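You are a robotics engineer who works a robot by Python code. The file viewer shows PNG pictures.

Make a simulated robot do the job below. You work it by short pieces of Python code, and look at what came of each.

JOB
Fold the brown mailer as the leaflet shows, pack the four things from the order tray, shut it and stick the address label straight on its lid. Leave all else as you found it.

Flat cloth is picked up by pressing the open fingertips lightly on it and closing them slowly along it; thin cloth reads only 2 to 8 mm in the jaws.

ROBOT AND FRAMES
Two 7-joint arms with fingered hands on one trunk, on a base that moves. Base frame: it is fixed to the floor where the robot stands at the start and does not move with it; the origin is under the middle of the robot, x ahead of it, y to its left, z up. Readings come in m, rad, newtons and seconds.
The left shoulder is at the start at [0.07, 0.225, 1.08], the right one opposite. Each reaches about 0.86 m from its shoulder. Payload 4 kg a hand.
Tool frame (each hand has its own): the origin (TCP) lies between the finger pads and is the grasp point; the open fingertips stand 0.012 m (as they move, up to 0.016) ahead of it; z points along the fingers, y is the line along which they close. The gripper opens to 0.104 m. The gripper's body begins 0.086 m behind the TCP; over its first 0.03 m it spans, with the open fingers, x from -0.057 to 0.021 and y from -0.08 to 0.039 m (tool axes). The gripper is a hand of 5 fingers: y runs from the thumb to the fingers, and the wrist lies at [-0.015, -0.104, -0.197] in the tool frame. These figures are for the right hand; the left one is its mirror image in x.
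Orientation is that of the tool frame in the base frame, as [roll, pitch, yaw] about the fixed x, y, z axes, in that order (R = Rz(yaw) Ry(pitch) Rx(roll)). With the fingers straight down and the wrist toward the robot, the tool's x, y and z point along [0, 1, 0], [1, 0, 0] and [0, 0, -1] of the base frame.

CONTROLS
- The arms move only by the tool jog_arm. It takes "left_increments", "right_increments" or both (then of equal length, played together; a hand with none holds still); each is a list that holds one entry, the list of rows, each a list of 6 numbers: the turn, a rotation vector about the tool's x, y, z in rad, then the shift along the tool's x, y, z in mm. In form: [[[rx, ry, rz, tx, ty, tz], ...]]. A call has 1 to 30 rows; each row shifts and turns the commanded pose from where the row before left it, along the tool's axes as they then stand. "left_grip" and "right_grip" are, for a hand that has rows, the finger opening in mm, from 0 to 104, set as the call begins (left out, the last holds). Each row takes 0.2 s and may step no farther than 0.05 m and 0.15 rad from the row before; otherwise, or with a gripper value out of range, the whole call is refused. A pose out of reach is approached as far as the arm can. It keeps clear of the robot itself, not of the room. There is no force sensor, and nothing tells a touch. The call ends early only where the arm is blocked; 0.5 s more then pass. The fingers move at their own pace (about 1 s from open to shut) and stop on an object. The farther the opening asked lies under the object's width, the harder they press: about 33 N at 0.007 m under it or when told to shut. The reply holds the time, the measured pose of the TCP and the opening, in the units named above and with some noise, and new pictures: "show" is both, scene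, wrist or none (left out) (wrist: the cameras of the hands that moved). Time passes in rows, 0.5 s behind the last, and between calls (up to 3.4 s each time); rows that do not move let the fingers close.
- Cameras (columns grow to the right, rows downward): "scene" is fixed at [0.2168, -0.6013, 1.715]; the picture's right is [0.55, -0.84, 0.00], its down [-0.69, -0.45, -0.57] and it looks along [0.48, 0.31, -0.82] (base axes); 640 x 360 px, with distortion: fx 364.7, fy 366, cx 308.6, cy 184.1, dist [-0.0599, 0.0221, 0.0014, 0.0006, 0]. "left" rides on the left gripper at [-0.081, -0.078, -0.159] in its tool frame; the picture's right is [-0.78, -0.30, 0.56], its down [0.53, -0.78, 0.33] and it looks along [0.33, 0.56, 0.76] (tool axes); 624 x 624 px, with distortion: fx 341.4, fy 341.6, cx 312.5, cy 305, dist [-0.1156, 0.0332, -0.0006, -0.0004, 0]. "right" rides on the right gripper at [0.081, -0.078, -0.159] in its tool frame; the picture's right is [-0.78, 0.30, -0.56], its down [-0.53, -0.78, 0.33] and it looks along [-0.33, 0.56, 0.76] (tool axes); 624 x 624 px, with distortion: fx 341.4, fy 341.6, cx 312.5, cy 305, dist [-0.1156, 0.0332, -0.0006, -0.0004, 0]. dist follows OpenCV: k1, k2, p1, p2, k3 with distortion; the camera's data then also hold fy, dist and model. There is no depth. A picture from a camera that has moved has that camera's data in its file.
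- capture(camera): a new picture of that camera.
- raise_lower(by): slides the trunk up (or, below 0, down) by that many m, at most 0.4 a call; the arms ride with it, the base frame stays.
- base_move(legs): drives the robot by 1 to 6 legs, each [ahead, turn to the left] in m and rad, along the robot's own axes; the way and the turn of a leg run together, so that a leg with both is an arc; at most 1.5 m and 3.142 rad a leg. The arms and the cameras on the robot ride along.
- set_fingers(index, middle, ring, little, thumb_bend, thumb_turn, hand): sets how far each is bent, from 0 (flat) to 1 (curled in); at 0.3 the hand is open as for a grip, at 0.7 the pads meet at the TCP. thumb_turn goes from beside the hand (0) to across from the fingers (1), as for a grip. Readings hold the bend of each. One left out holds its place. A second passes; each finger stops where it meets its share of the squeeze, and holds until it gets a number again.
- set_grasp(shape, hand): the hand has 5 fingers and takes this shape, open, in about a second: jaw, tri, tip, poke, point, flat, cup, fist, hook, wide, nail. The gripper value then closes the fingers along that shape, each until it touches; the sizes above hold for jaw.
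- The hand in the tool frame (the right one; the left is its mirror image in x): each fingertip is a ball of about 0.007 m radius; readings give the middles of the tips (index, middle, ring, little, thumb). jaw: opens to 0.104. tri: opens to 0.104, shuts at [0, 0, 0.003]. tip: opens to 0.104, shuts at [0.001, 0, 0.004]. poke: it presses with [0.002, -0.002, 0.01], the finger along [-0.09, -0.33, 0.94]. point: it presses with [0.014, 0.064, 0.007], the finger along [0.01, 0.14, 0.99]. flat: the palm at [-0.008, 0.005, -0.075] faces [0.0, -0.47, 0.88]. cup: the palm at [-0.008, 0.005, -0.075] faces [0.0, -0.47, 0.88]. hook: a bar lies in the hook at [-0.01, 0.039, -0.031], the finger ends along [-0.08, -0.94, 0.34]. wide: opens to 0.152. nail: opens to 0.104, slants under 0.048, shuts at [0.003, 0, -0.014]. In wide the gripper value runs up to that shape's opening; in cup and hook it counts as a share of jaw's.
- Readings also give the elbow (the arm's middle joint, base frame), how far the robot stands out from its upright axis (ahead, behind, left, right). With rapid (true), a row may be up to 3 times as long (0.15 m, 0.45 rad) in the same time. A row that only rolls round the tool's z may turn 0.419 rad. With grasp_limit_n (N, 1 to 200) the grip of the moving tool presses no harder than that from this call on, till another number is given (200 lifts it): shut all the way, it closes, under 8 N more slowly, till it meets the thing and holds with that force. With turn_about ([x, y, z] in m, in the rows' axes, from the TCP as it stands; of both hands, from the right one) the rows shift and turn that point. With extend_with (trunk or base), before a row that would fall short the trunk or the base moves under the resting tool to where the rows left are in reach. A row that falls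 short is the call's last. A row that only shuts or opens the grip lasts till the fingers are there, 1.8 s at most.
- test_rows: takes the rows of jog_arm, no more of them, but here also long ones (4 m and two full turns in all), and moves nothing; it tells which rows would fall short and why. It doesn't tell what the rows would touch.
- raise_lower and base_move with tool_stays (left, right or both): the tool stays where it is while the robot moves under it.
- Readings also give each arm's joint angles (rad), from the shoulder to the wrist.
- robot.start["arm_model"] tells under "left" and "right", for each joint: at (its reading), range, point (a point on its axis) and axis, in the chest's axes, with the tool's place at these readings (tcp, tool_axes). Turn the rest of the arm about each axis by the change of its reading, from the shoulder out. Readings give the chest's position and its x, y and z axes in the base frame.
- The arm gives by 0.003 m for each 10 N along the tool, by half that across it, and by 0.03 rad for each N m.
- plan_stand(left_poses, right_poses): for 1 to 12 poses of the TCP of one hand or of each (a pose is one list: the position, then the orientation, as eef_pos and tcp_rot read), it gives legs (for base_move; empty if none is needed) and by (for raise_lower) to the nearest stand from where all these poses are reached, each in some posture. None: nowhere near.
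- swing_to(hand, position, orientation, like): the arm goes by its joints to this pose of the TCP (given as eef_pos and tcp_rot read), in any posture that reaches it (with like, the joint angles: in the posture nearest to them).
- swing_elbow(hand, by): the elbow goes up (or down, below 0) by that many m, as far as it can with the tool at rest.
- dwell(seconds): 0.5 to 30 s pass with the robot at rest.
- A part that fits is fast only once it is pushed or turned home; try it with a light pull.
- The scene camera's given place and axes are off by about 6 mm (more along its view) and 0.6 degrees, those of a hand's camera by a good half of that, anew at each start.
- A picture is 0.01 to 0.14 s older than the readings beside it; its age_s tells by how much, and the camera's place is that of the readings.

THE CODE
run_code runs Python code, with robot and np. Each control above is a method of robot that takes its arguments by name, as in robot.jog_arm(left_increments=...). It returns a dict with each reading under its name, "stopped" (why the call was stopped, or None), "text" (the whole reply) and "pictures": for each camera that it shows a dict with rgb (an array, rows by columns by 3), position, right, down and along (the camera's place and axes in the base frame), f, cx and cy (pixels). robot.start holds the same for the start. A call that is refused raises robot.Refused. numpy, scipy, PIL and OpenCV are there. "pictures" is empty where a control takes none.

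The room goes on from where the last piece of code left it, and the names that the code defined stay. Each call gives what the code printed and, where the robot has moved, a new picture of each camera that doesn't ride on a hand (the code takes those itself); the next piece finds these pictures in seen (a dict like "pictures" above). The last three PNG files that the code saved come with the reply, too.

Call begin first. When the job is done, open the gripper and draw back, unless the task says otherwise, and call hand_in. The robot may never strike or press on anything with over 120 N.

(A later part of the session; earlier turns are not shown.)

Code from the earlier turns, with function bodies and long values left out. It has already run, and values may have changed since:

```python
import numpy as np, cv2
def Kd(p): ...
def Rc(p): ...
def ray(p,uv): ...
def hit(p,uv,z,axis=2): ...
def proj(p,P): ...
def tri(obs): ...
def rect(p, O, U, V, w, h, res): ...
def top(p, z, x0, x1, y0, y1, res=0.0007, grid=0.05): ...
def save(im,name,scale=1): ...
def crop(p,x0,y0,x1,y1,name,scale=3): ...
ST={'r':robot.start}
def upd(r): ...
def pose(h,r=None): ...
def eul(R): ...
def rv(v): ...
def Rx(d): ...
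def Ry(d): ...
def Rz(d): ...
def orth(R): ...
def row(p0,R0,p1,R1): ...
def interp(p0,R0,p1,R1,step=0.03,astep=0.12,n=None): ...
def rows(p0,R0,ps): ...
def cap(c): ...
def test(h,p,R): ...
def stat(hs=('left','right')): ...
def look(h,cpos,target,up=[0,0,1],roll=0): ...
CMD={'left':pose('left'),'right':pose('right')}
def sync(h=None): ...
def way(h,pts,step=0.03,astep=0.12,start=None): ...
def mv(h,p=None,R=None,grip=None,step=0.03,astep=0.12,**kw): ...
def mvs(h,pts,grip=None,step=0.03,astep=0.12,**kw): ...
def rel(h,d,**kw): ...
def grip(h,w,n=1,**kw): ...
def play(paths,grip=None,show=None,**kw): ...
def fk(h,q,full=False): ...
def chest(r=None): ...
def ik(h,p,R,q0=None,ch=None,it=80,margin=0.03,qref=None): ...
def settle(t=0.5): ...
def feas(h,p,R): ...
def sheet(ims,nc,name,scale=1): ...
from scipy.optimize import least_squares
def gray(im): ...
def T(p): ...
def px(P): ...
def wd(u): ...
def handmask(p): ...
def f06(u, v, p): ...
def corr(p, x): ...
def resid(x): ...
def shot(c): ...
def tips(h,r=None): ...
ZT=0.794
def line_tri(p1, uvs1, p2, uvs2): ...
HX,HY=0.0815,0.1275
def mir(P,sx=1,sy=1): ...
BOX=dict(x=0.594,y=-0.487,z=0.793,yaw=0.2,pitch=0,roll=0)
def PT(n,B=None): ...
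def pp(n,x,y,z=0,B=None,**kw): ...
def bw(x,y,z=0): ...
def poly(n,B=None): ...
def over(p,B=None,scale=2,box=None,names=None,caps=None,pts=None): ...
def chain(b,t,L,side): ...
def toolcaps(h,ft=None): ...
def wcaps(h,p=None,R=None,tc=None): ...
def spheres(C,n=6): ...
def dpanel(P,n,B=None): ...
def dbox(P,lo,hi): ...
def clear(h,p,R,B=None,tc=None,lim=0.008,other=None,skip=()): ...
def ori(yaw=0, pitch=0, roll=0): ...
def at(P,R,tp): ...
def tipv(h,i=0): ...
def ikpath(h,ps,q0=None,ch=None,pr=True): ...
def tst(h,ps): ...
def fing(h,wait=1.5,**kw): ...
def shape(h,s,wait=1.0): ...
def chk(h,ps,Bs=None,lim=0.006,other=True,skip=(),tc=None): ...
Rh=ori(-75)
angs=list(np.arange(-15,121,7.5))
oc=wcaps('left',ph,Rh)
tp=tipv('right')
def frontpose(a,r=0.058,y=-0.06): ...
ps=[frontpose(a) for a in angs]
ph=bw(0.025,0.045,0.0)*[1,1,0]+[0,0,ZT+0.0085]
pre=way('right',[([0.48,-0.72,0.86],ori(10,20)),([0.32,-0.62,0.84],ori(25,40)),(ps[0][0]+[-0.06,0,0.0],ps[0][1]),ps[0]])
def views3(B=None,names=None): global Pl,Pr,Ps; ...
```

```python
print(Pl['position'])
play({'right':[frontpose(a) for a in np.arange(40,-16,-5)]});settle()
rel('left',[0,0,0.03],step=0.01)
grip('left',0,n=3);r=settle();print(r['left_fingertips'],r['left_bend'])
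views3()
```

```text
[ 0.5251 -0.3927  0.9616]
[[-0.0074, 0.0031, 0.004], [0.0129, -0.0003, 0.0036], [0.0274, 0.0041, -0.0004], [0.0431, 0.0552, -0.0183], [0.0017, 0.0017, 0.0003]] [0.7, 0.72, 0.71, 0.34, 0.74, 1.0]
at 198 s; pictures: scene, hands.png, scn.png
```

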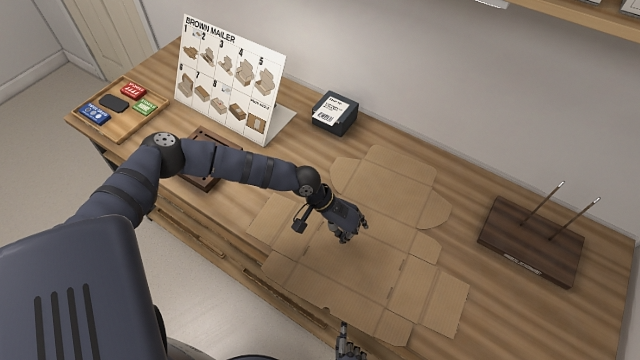

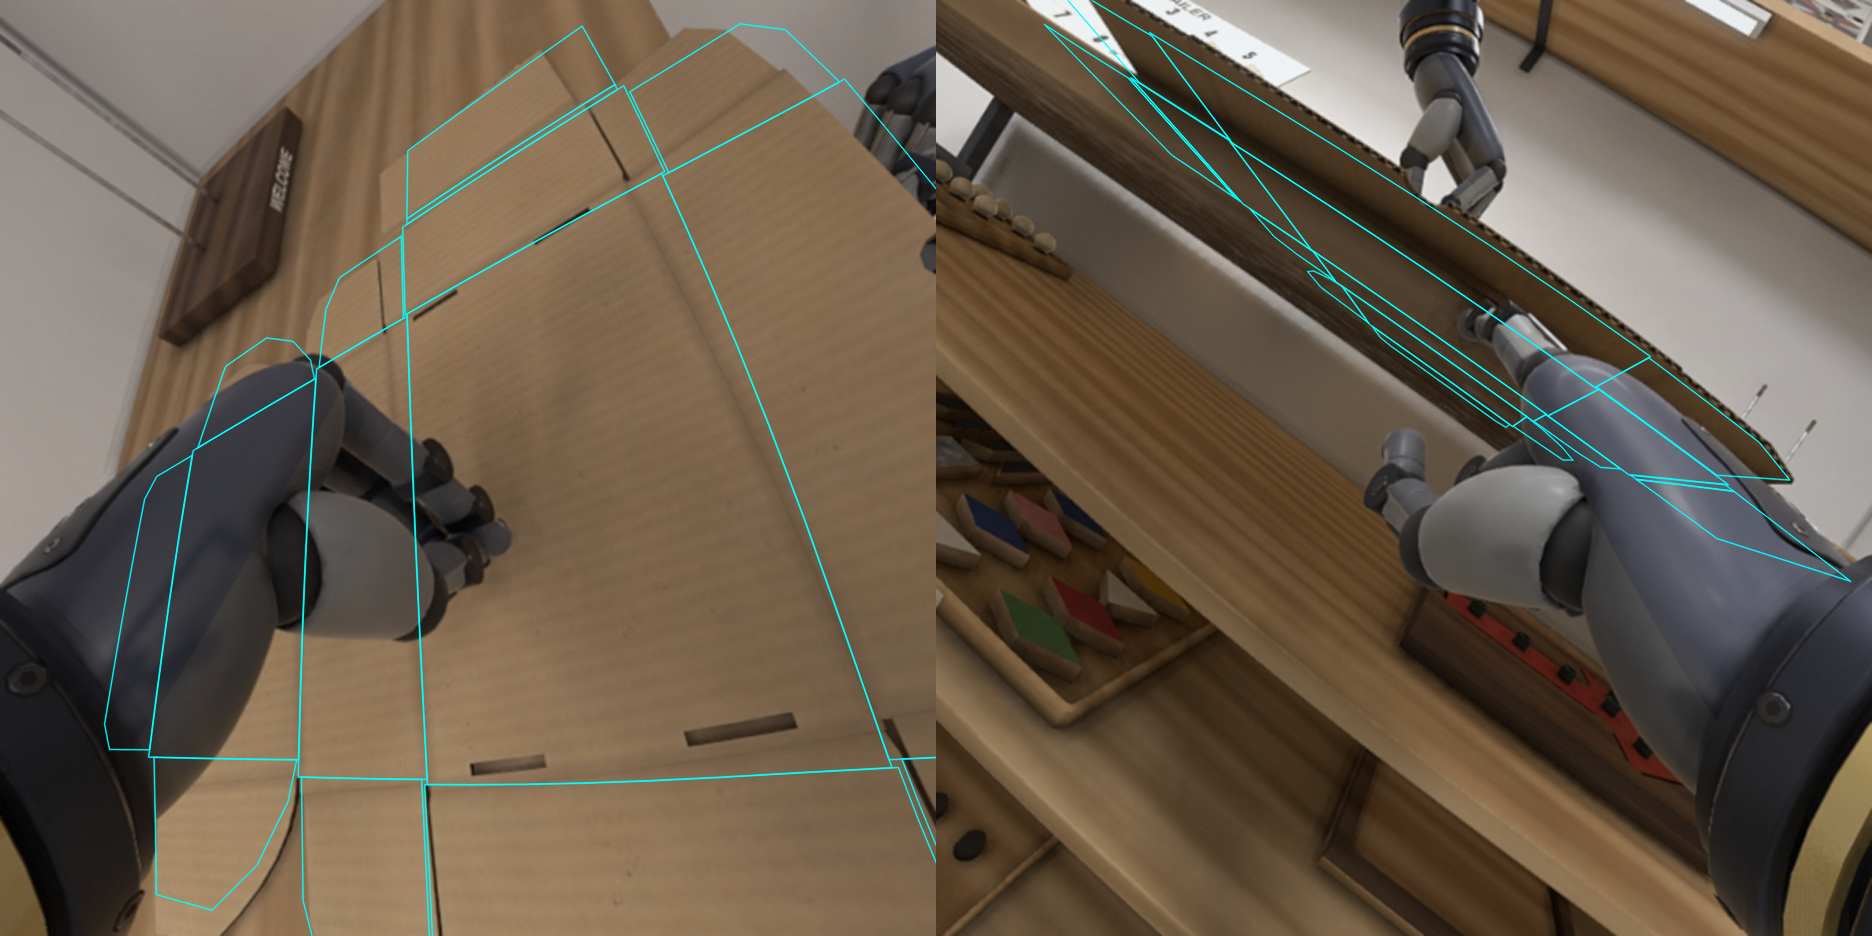

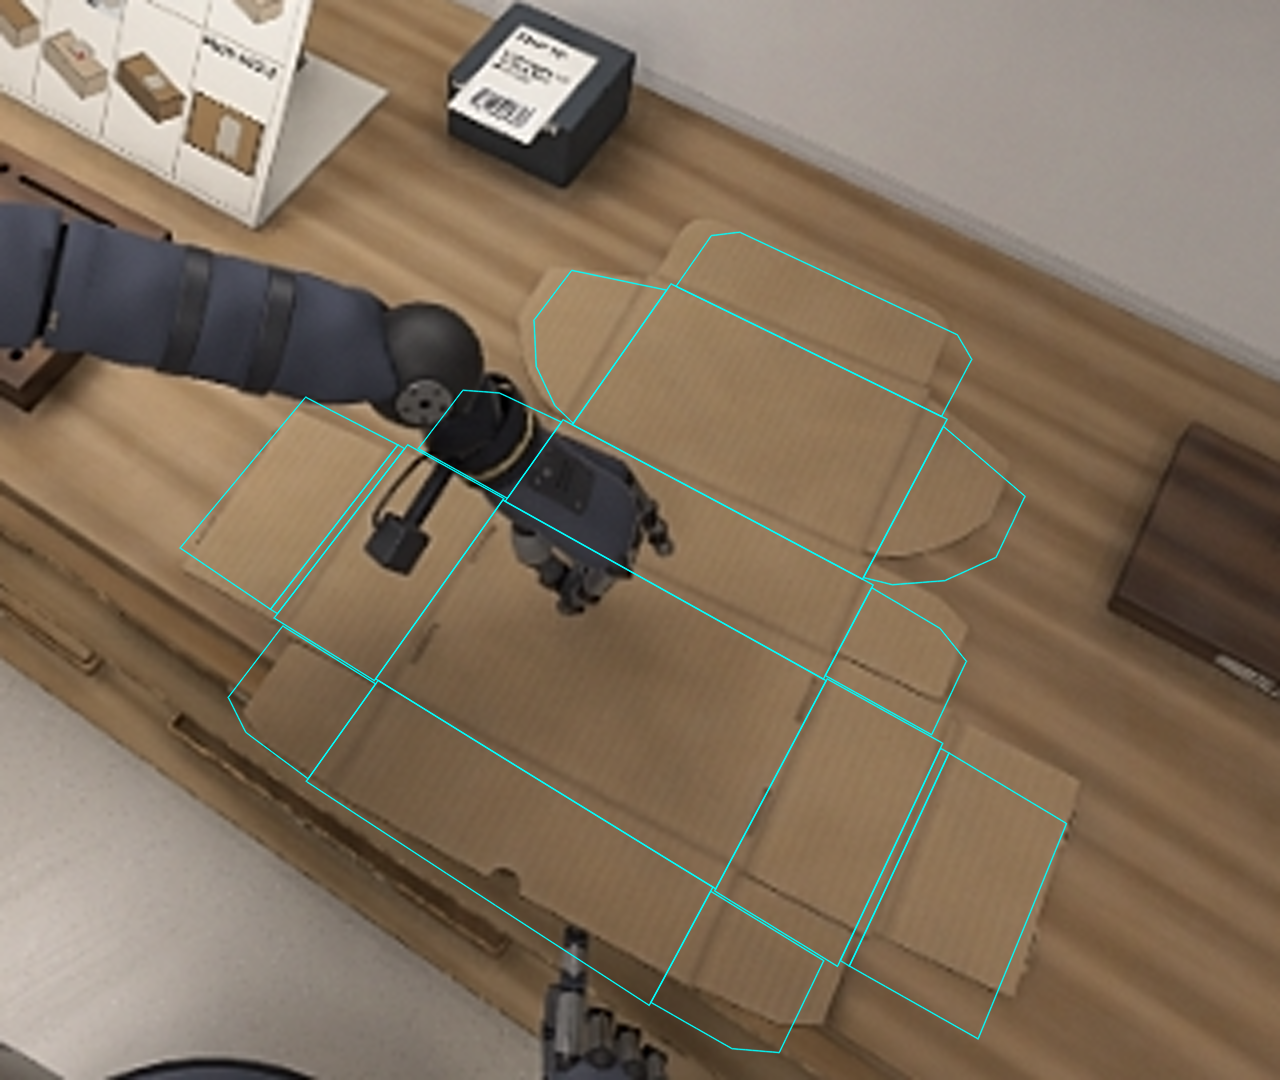

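```python
h7=r'''
def disp(k,uv):
    u,v=uv
    if k=='s': return Ps,np.array([200+(u+.5)/4-.5,90+(v+.5)/4-.5])
    if k=='h': return (Pl,np.array([(u+.5)/1.5-.5,(v+.5)/1.5-.5])) if u<936 else (Pr,np.array([(u-936+.5)/1.5-.5,(v+.5)/1.5-.5]))
    p,sc,(x0,y0)=k; return p,np.array([x0+(u+.5)/sc-.5,y0+(v+.5)/sc-.5])
def fit(pts,par,B=None,keep=True):
    B=dict(B or BOX);D=[(disp(k,uv),n,xy) for k,uv,n,xy in pts]
    sc=np.array([0.001 if k in 'xyz' else 1 for k in par]);x0=np.array([B.get(k,0) for k in par])/sc
    def f(x):
        b=dict(B,**dict(zip(par,x*sc)))
        return np.r_[np.ravel([proj(p,pp(n,*xy,B=b))-uv for (p,uv),n,xy in D]),(x-x0)*0.003]
    s=least_squares(f,x0,loss='soft_l1');b=dict(B,**{k:round(float(v),4 if k in 'xyz' else 1) for k,v in zip(par,s.x*sc)})
    print({k:b[k] for k in par},'res',np.linalg.norm(f(s.x)[:2*len(D)].reshape(-1,2),axis=1).round(1))
    if keep: BOX.update(b)
    return b
def redraw(B=None,names=None):
    save(np.hstack([over(Pl,B,1.5,names=names),over(Pr,B,1.5,names=names)]),'hands')
    save(over(Ps,B,4,box=(200,90,520,360),names=names),'scn')
def views3(B=None,names=None):
    global Pl,Pr,Ps
    Pl,Pr,Ps=shot('left'),shot('right'),shot('scene');redraw(B,names)
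'''
open('/workdir/h7.py','w').write(h7);exec(h7)
fit([('s',(1078,781),'iR',(.076,-.299)),('s',(1014,994),'iR',(-.076,-.299)),('s',(183,568),'iL',(-.076,.299)),('s',(302,407),'iL',(.076,.299)),
     ('h',(508,764),'floor',(.043,.122)),('h',(741,729),'floor',(-.043,.122)),('h',(435,305),'floor',(.043,-.122)),('h',(561,226),'floor',(-.043,-.122)),
     ('h',(783,70),'front',(-.164,-.1255)),('s',(692,985),'front',(-.164,-.1255))],['x','y','yaw','front'])
redraw()
```

```text
{'x': 0.6019, 'y': -0.4911, 'yaw': 4.7, 'front': 5.1} res [0.1 1.6 1.4 2.7 0.9 0.8 0.9 0.8 0.1 1.5]
at 198 s; pictures: hands.png, scn.png
```

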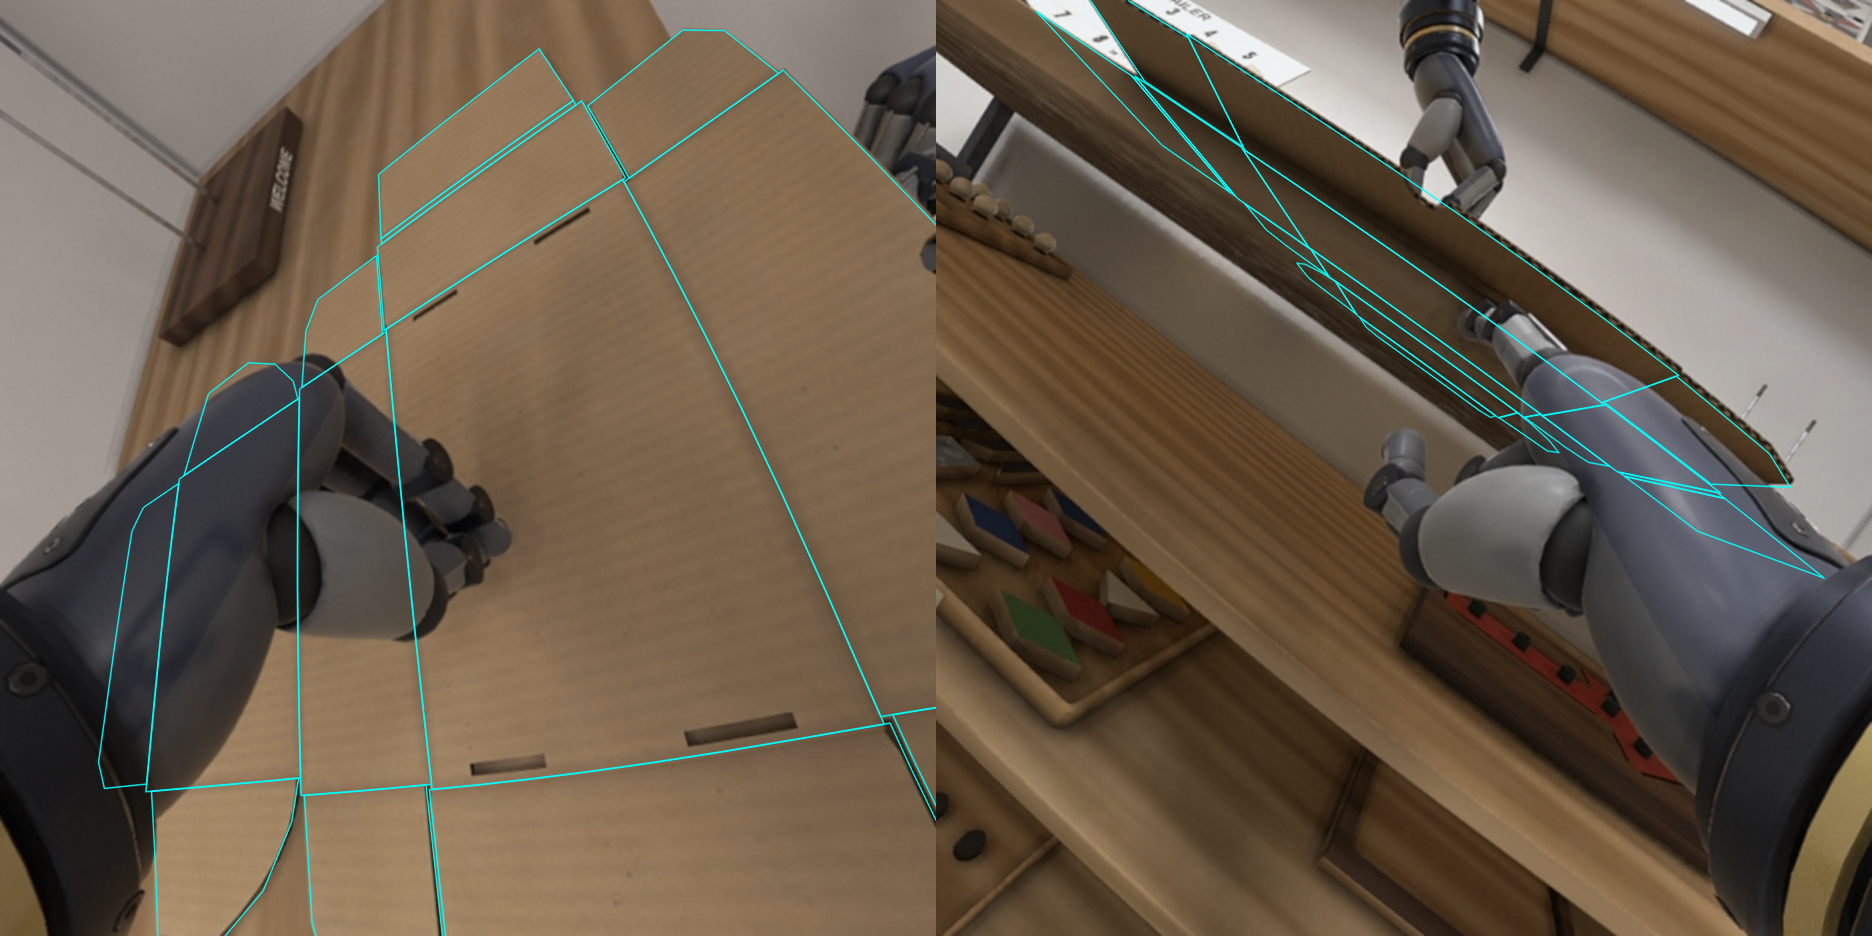

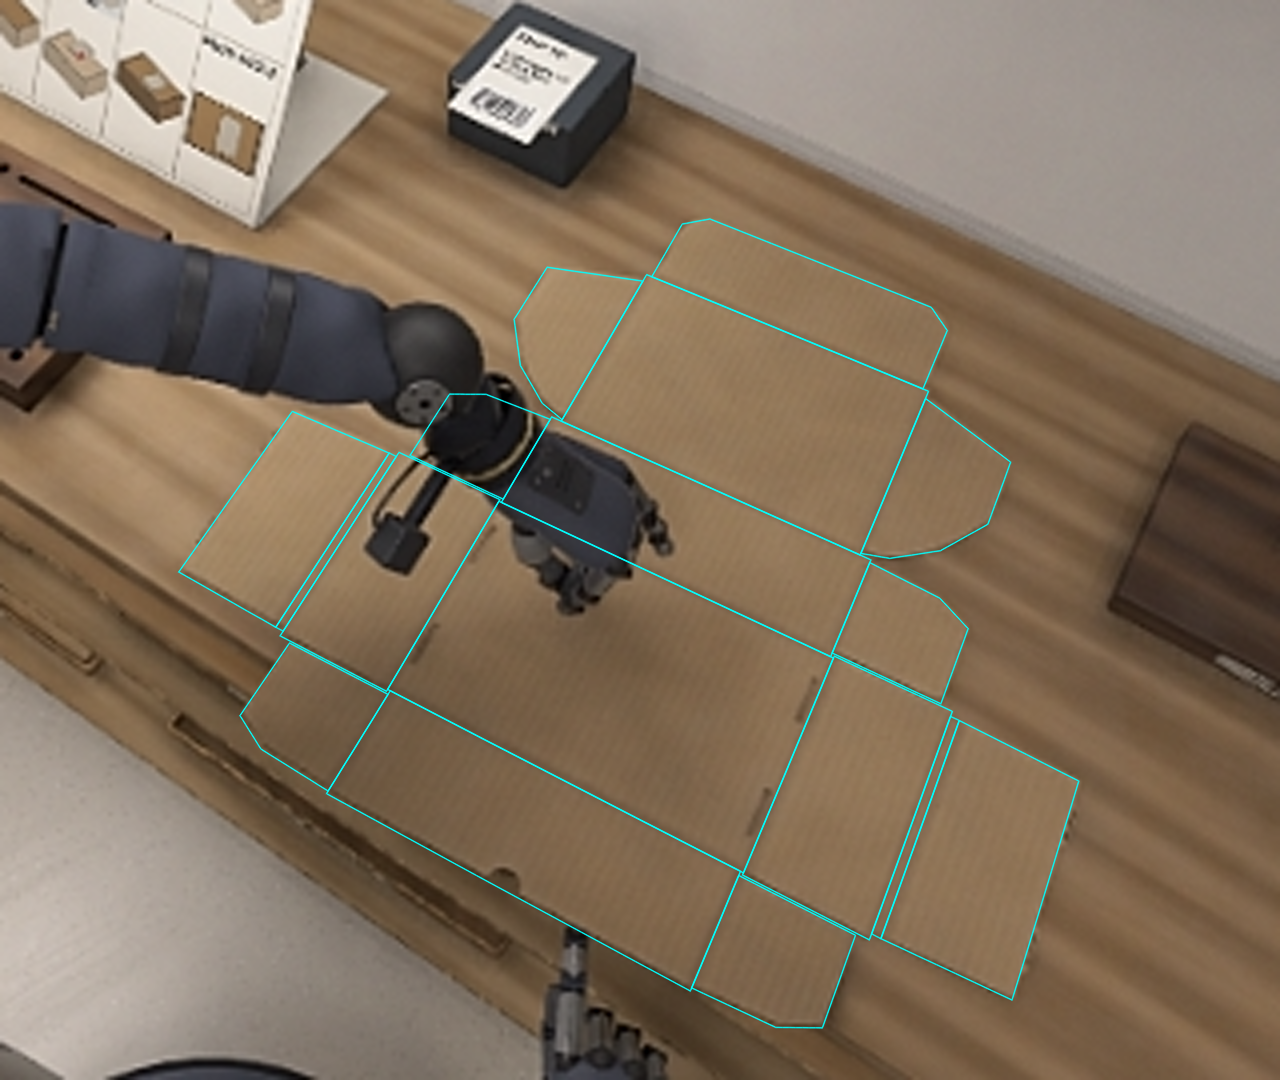

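```python
def lowtip(h,R,idx=(0,1,2,4)):
    T=np.array(ST['r'][h+'_fingertips'])@R.T;return T[list(idx),2].min()
def holdpose(h,P,R,press=0.006,z=None):
    return np.array([P[0],P[1],(z or ZT)+0.007-lowtip(h,R)-press])
def hold(h,P,R,press=0.006,up=0.03,z=None):
    p=holdpose(h,P,R,0,z)
    mvs(h,[(p+[0,0,up],R)]);mv(h,p+[0,0,0.004],step=0.012);mv(h,p-[0,0,press],step=0.004)
    print('hold tips z',tips(h)[:,2])
def frontpose(a,r=0.066,y=-0.02):
    e=np.interp(a,[0,45,90,140],[30,20,0,-35])
    R=ori(20,39+e)
    return at(pp('front',-HX-r,y,-0.008,front=a),R,tp)
Rh=ori(-75);ph=holdpose('left',bw(-0.04,0.0),Rh,0)
angs=list(np.arange(-10,91,5));ps=[frontpose(a) for a in angs]
oc=wcaps('left',ph,Rh)
chk('left',[(ph,Rh)],dict(BOX,front=95))
chk('right',ps,[dict(BOX,front=max(a,5)) for a in angs],other=oc)
pre=way('right',[CMD['right'][0]+[-0.03,0,-0.01],(ps[0][0]+[-0.02,0,-0.01],ps[0][1]),ps[0]])
chk('right',pre,other=oc)
if tst('right',pre+ps):
    hold('left',bw(-0.04,0.0),Rh,0.007)
    play({'right':pre+ps[:13]});settle()
    print(tips('right')[0],ST['r']['right_bend'],tips('left'))
    views3(dict(BOX,front=50))
```

```text
left near: {'floor': ('f02', 0, 0), 'front': ('t0', 3, 0), 'table': ('f02', 2, 0)}
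right near: {'front': ('f01', 0, 3)}
right near: {}
right every row is in reach
left at [ 0.5618 -0.495   0.8041] err mm [-0.2 -0.6  6.1] deg [-0.5  0.  -0. ] w 0.0
hold tips z [0.8003 0.8005 0.8045 0.8227 0.8038]
[ 0.4761 -0.523   0.8325] [0.01, 1.0, 1.0, 1.0, 0.95, 0.88] [[ 0.5556 -0.4991  0.8011]
 [ 0.5746 -0.4917  0.8004]
 [ 0.5897 -0.4921  0.8044]
 [ 0.6182 -0.5372  0.8228]
 [ 0.5643 -0.4965  0.8037]]
at 206 s; pictures: scene, hands.png, scn.png
```

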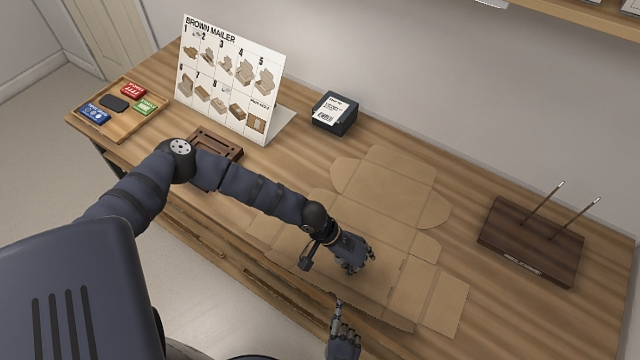

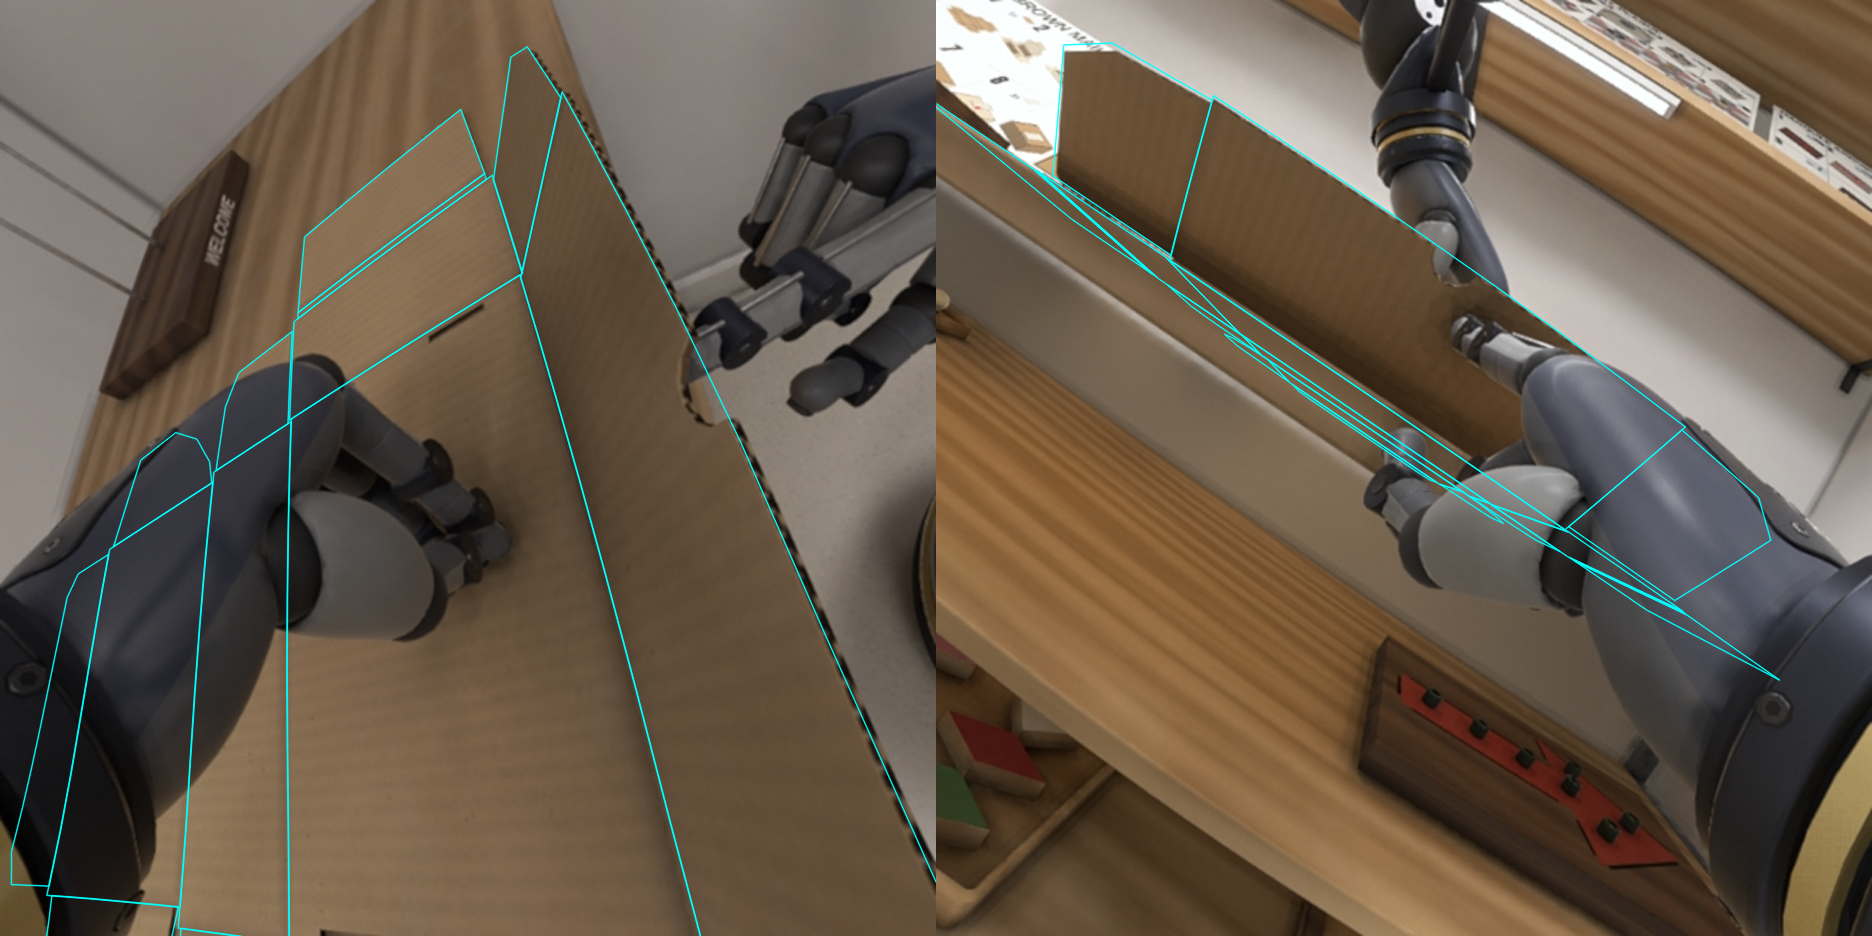

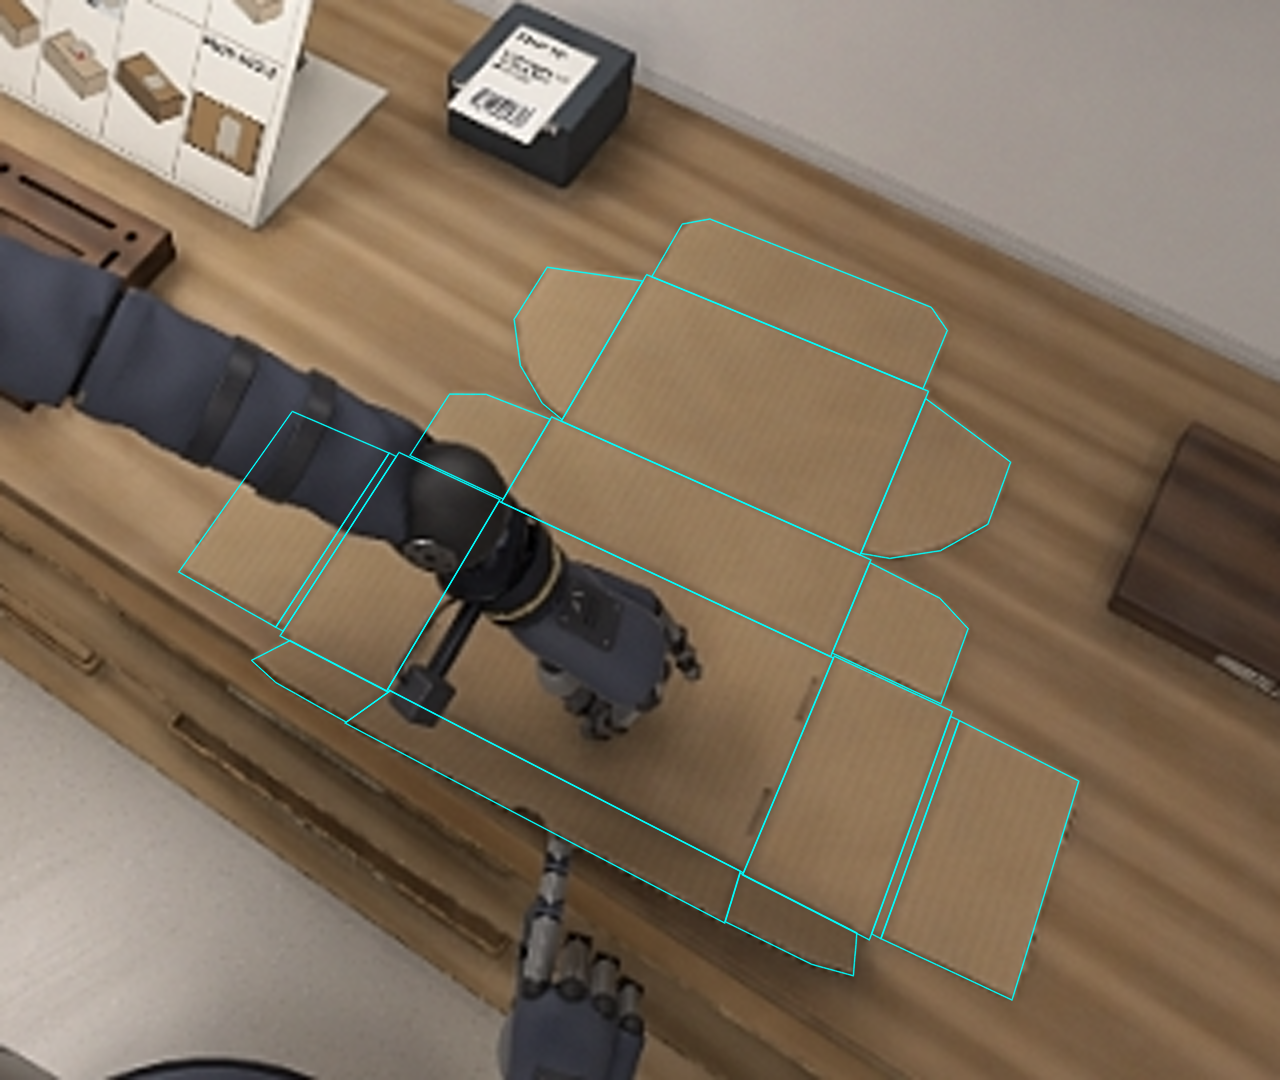

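```python
play({'right':ps[13:]});settle()
print(tips('right')[0],ST['r']['right_bend'])
P90=shot('left')
play({'right':[frontpose(a) for a in np.arange(85,34,-10)]});settle(1)
views3(dict(BOX,front=65))
save(over(P90,dict(BOX,front=90),1.5),'a')
```

```text
[ 0.5135 -0.5193  0.8686] [0.0, 1.0, 1.0, 1.0, 0.95, 0.88]
right at [ 0.441  -0.5428  0.7324] err mm [-3.8 -0.8  4.4] deg [ 0.8 -2.   0.5] w 0.0603
at 211 s; pictures: scene, hands.png, scn.png, a.png
```

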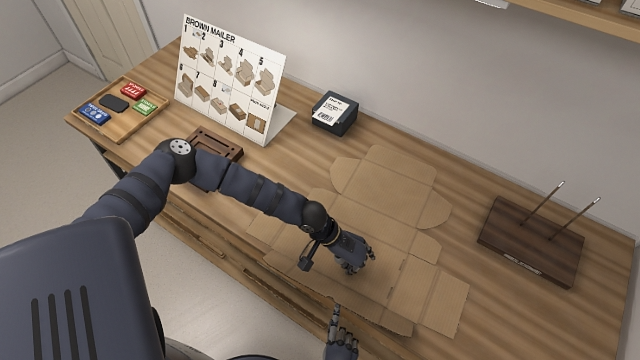

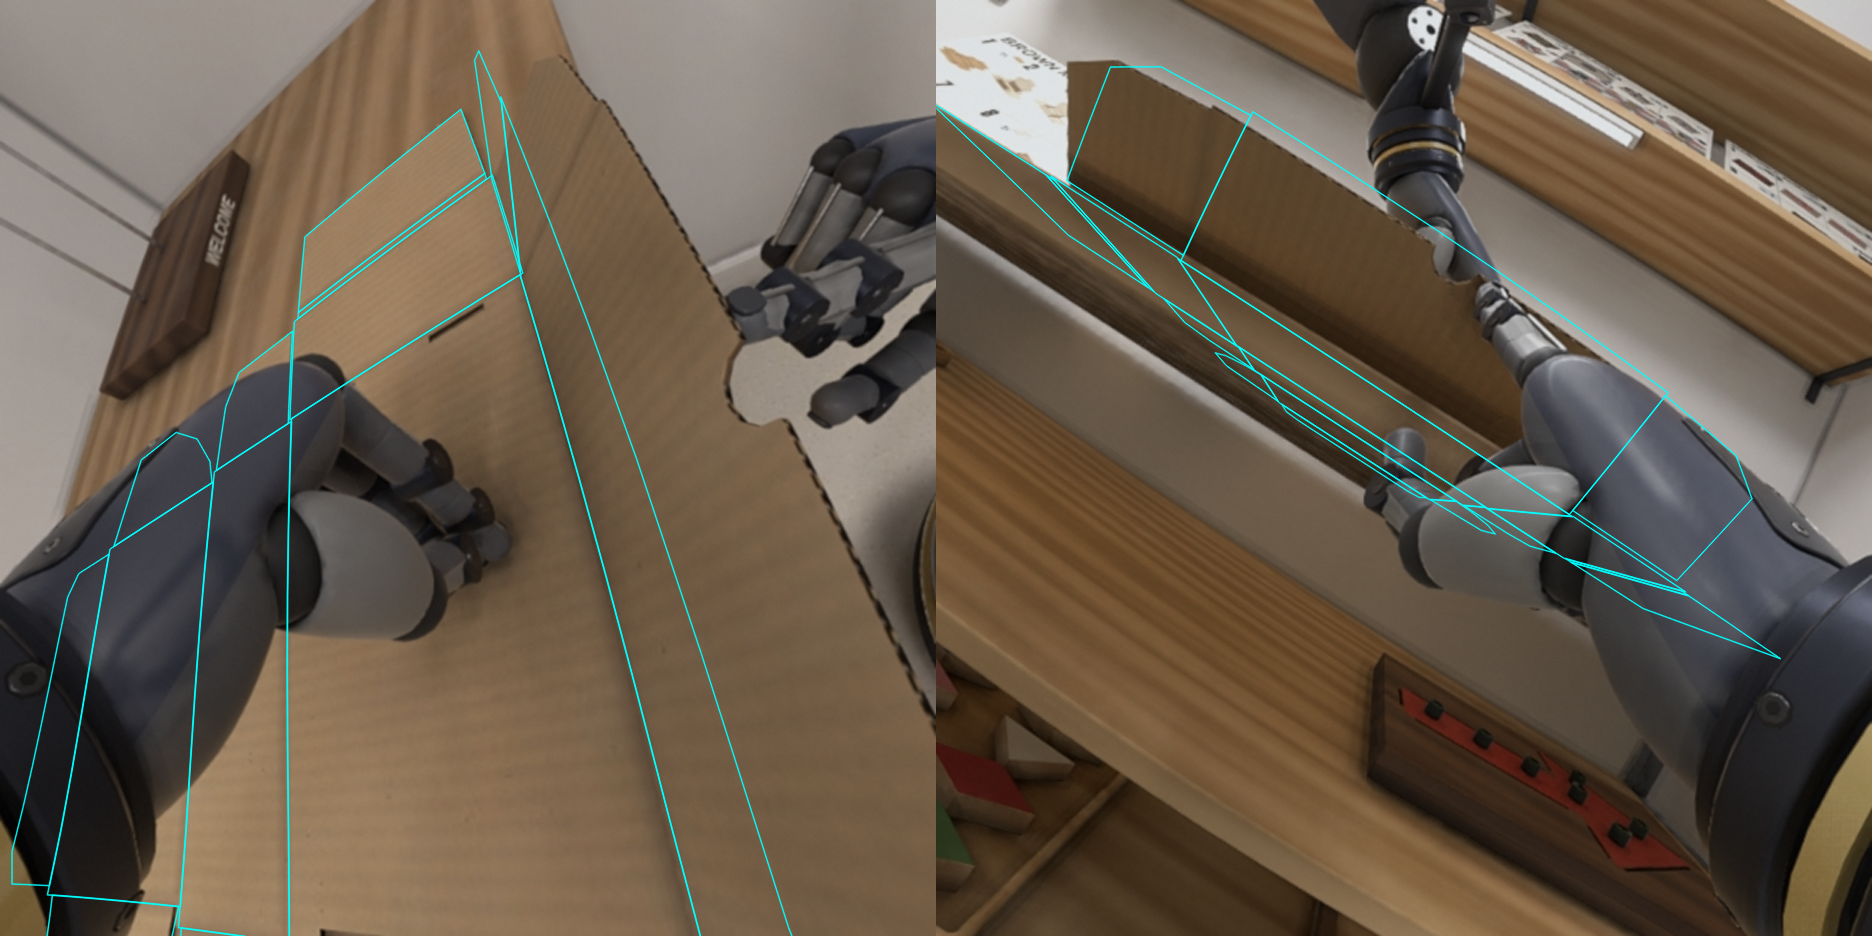

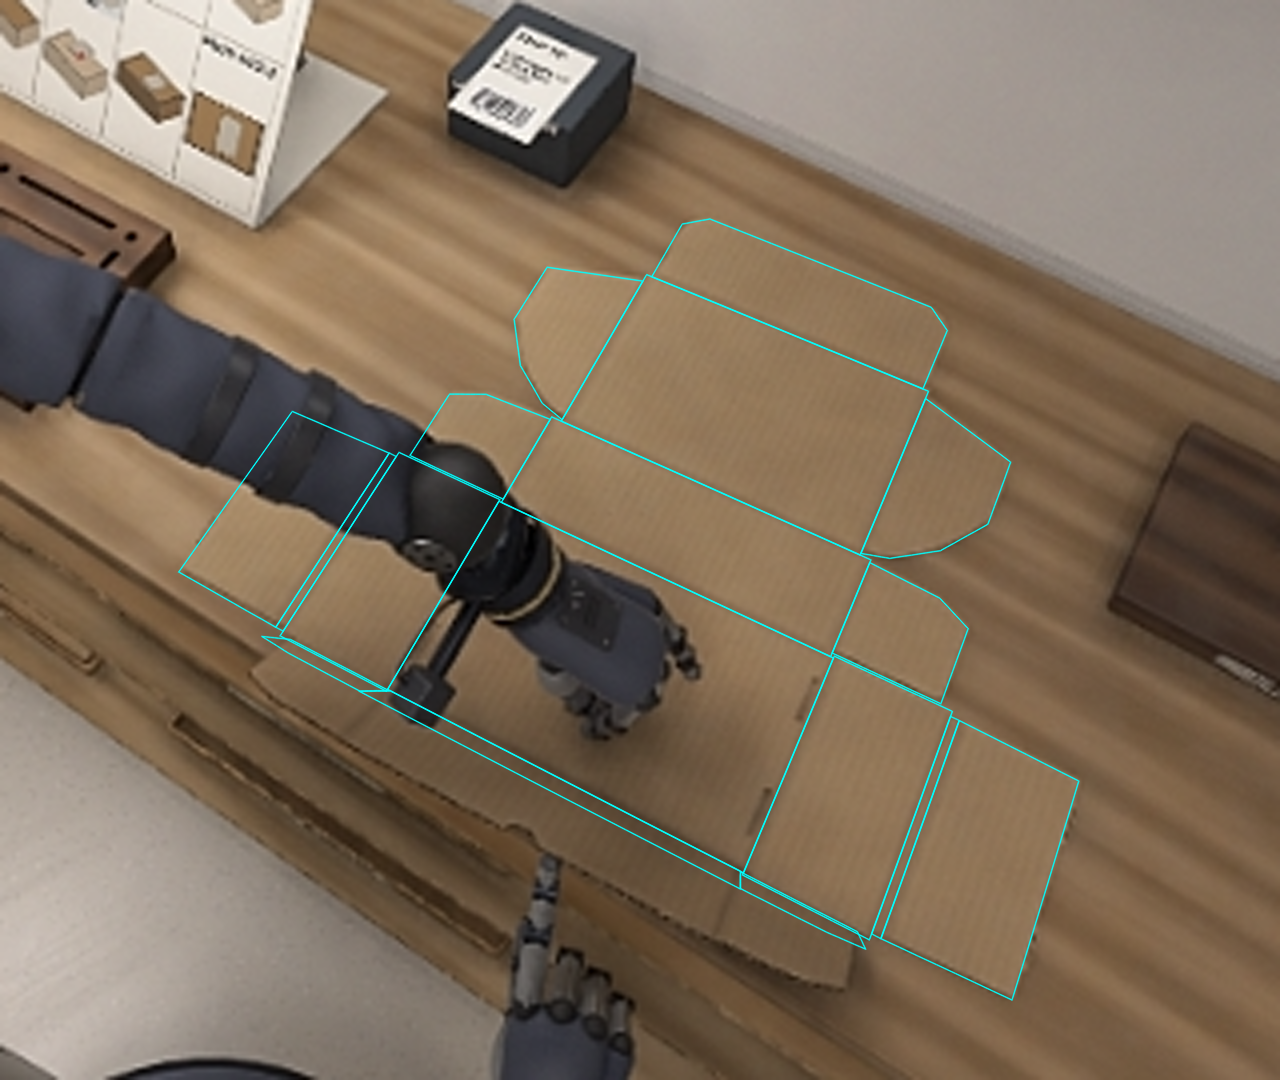

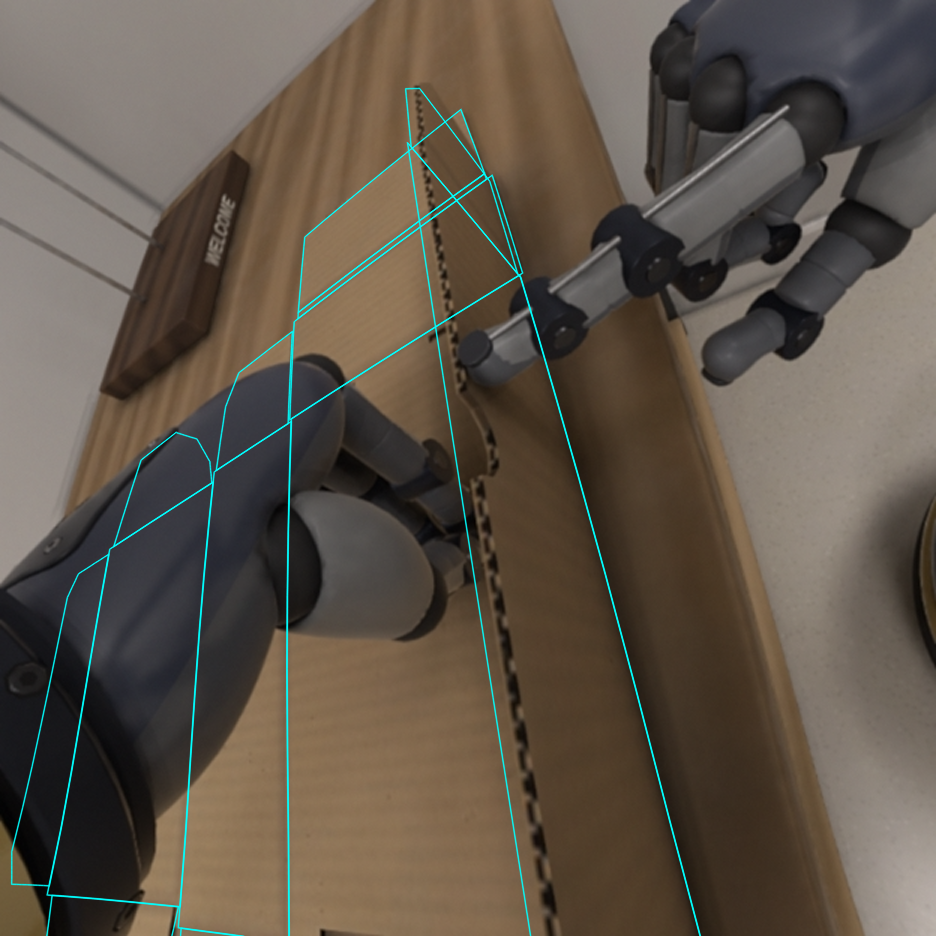

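```python
print(pose('right')[0]-CMD['right'][0],tips('right')[0],ST['r']['right_bend'],ST['r']['right_fingertips'][0],tp)
rel('right',[-0.04,-0.01,-0.015],step=0.01);settle(1)
print(pose('right')[0]-CMD['right'][0],tips('right')[0],ST['r']['right_bend'],ST['r']['right_fingertips'][0],tp)
views3(dict(BOX,front=38))
```

```text
[ 0.0009 -0.0016  0.0003] [ 0.4582 -0.5246  0.8358] [0.0, 1.0, 1.0, 1.0, 0.95, 0.88] [0.0131, 0.1034, -0.0349] [ 0.0118  0.0963 -0.0248]
[0.0006 0.0001 0.0007] [ 0.4263 -0.5315  0.8088] [0.0, 1.0, 1.0, 1.0, 0.95, 0.88] [0.0116, 0.0962, -0.0227] [ 0.0118  0.0963 -0.0248]
at 214 s; pictures: scene, hands.png, scn.png
```

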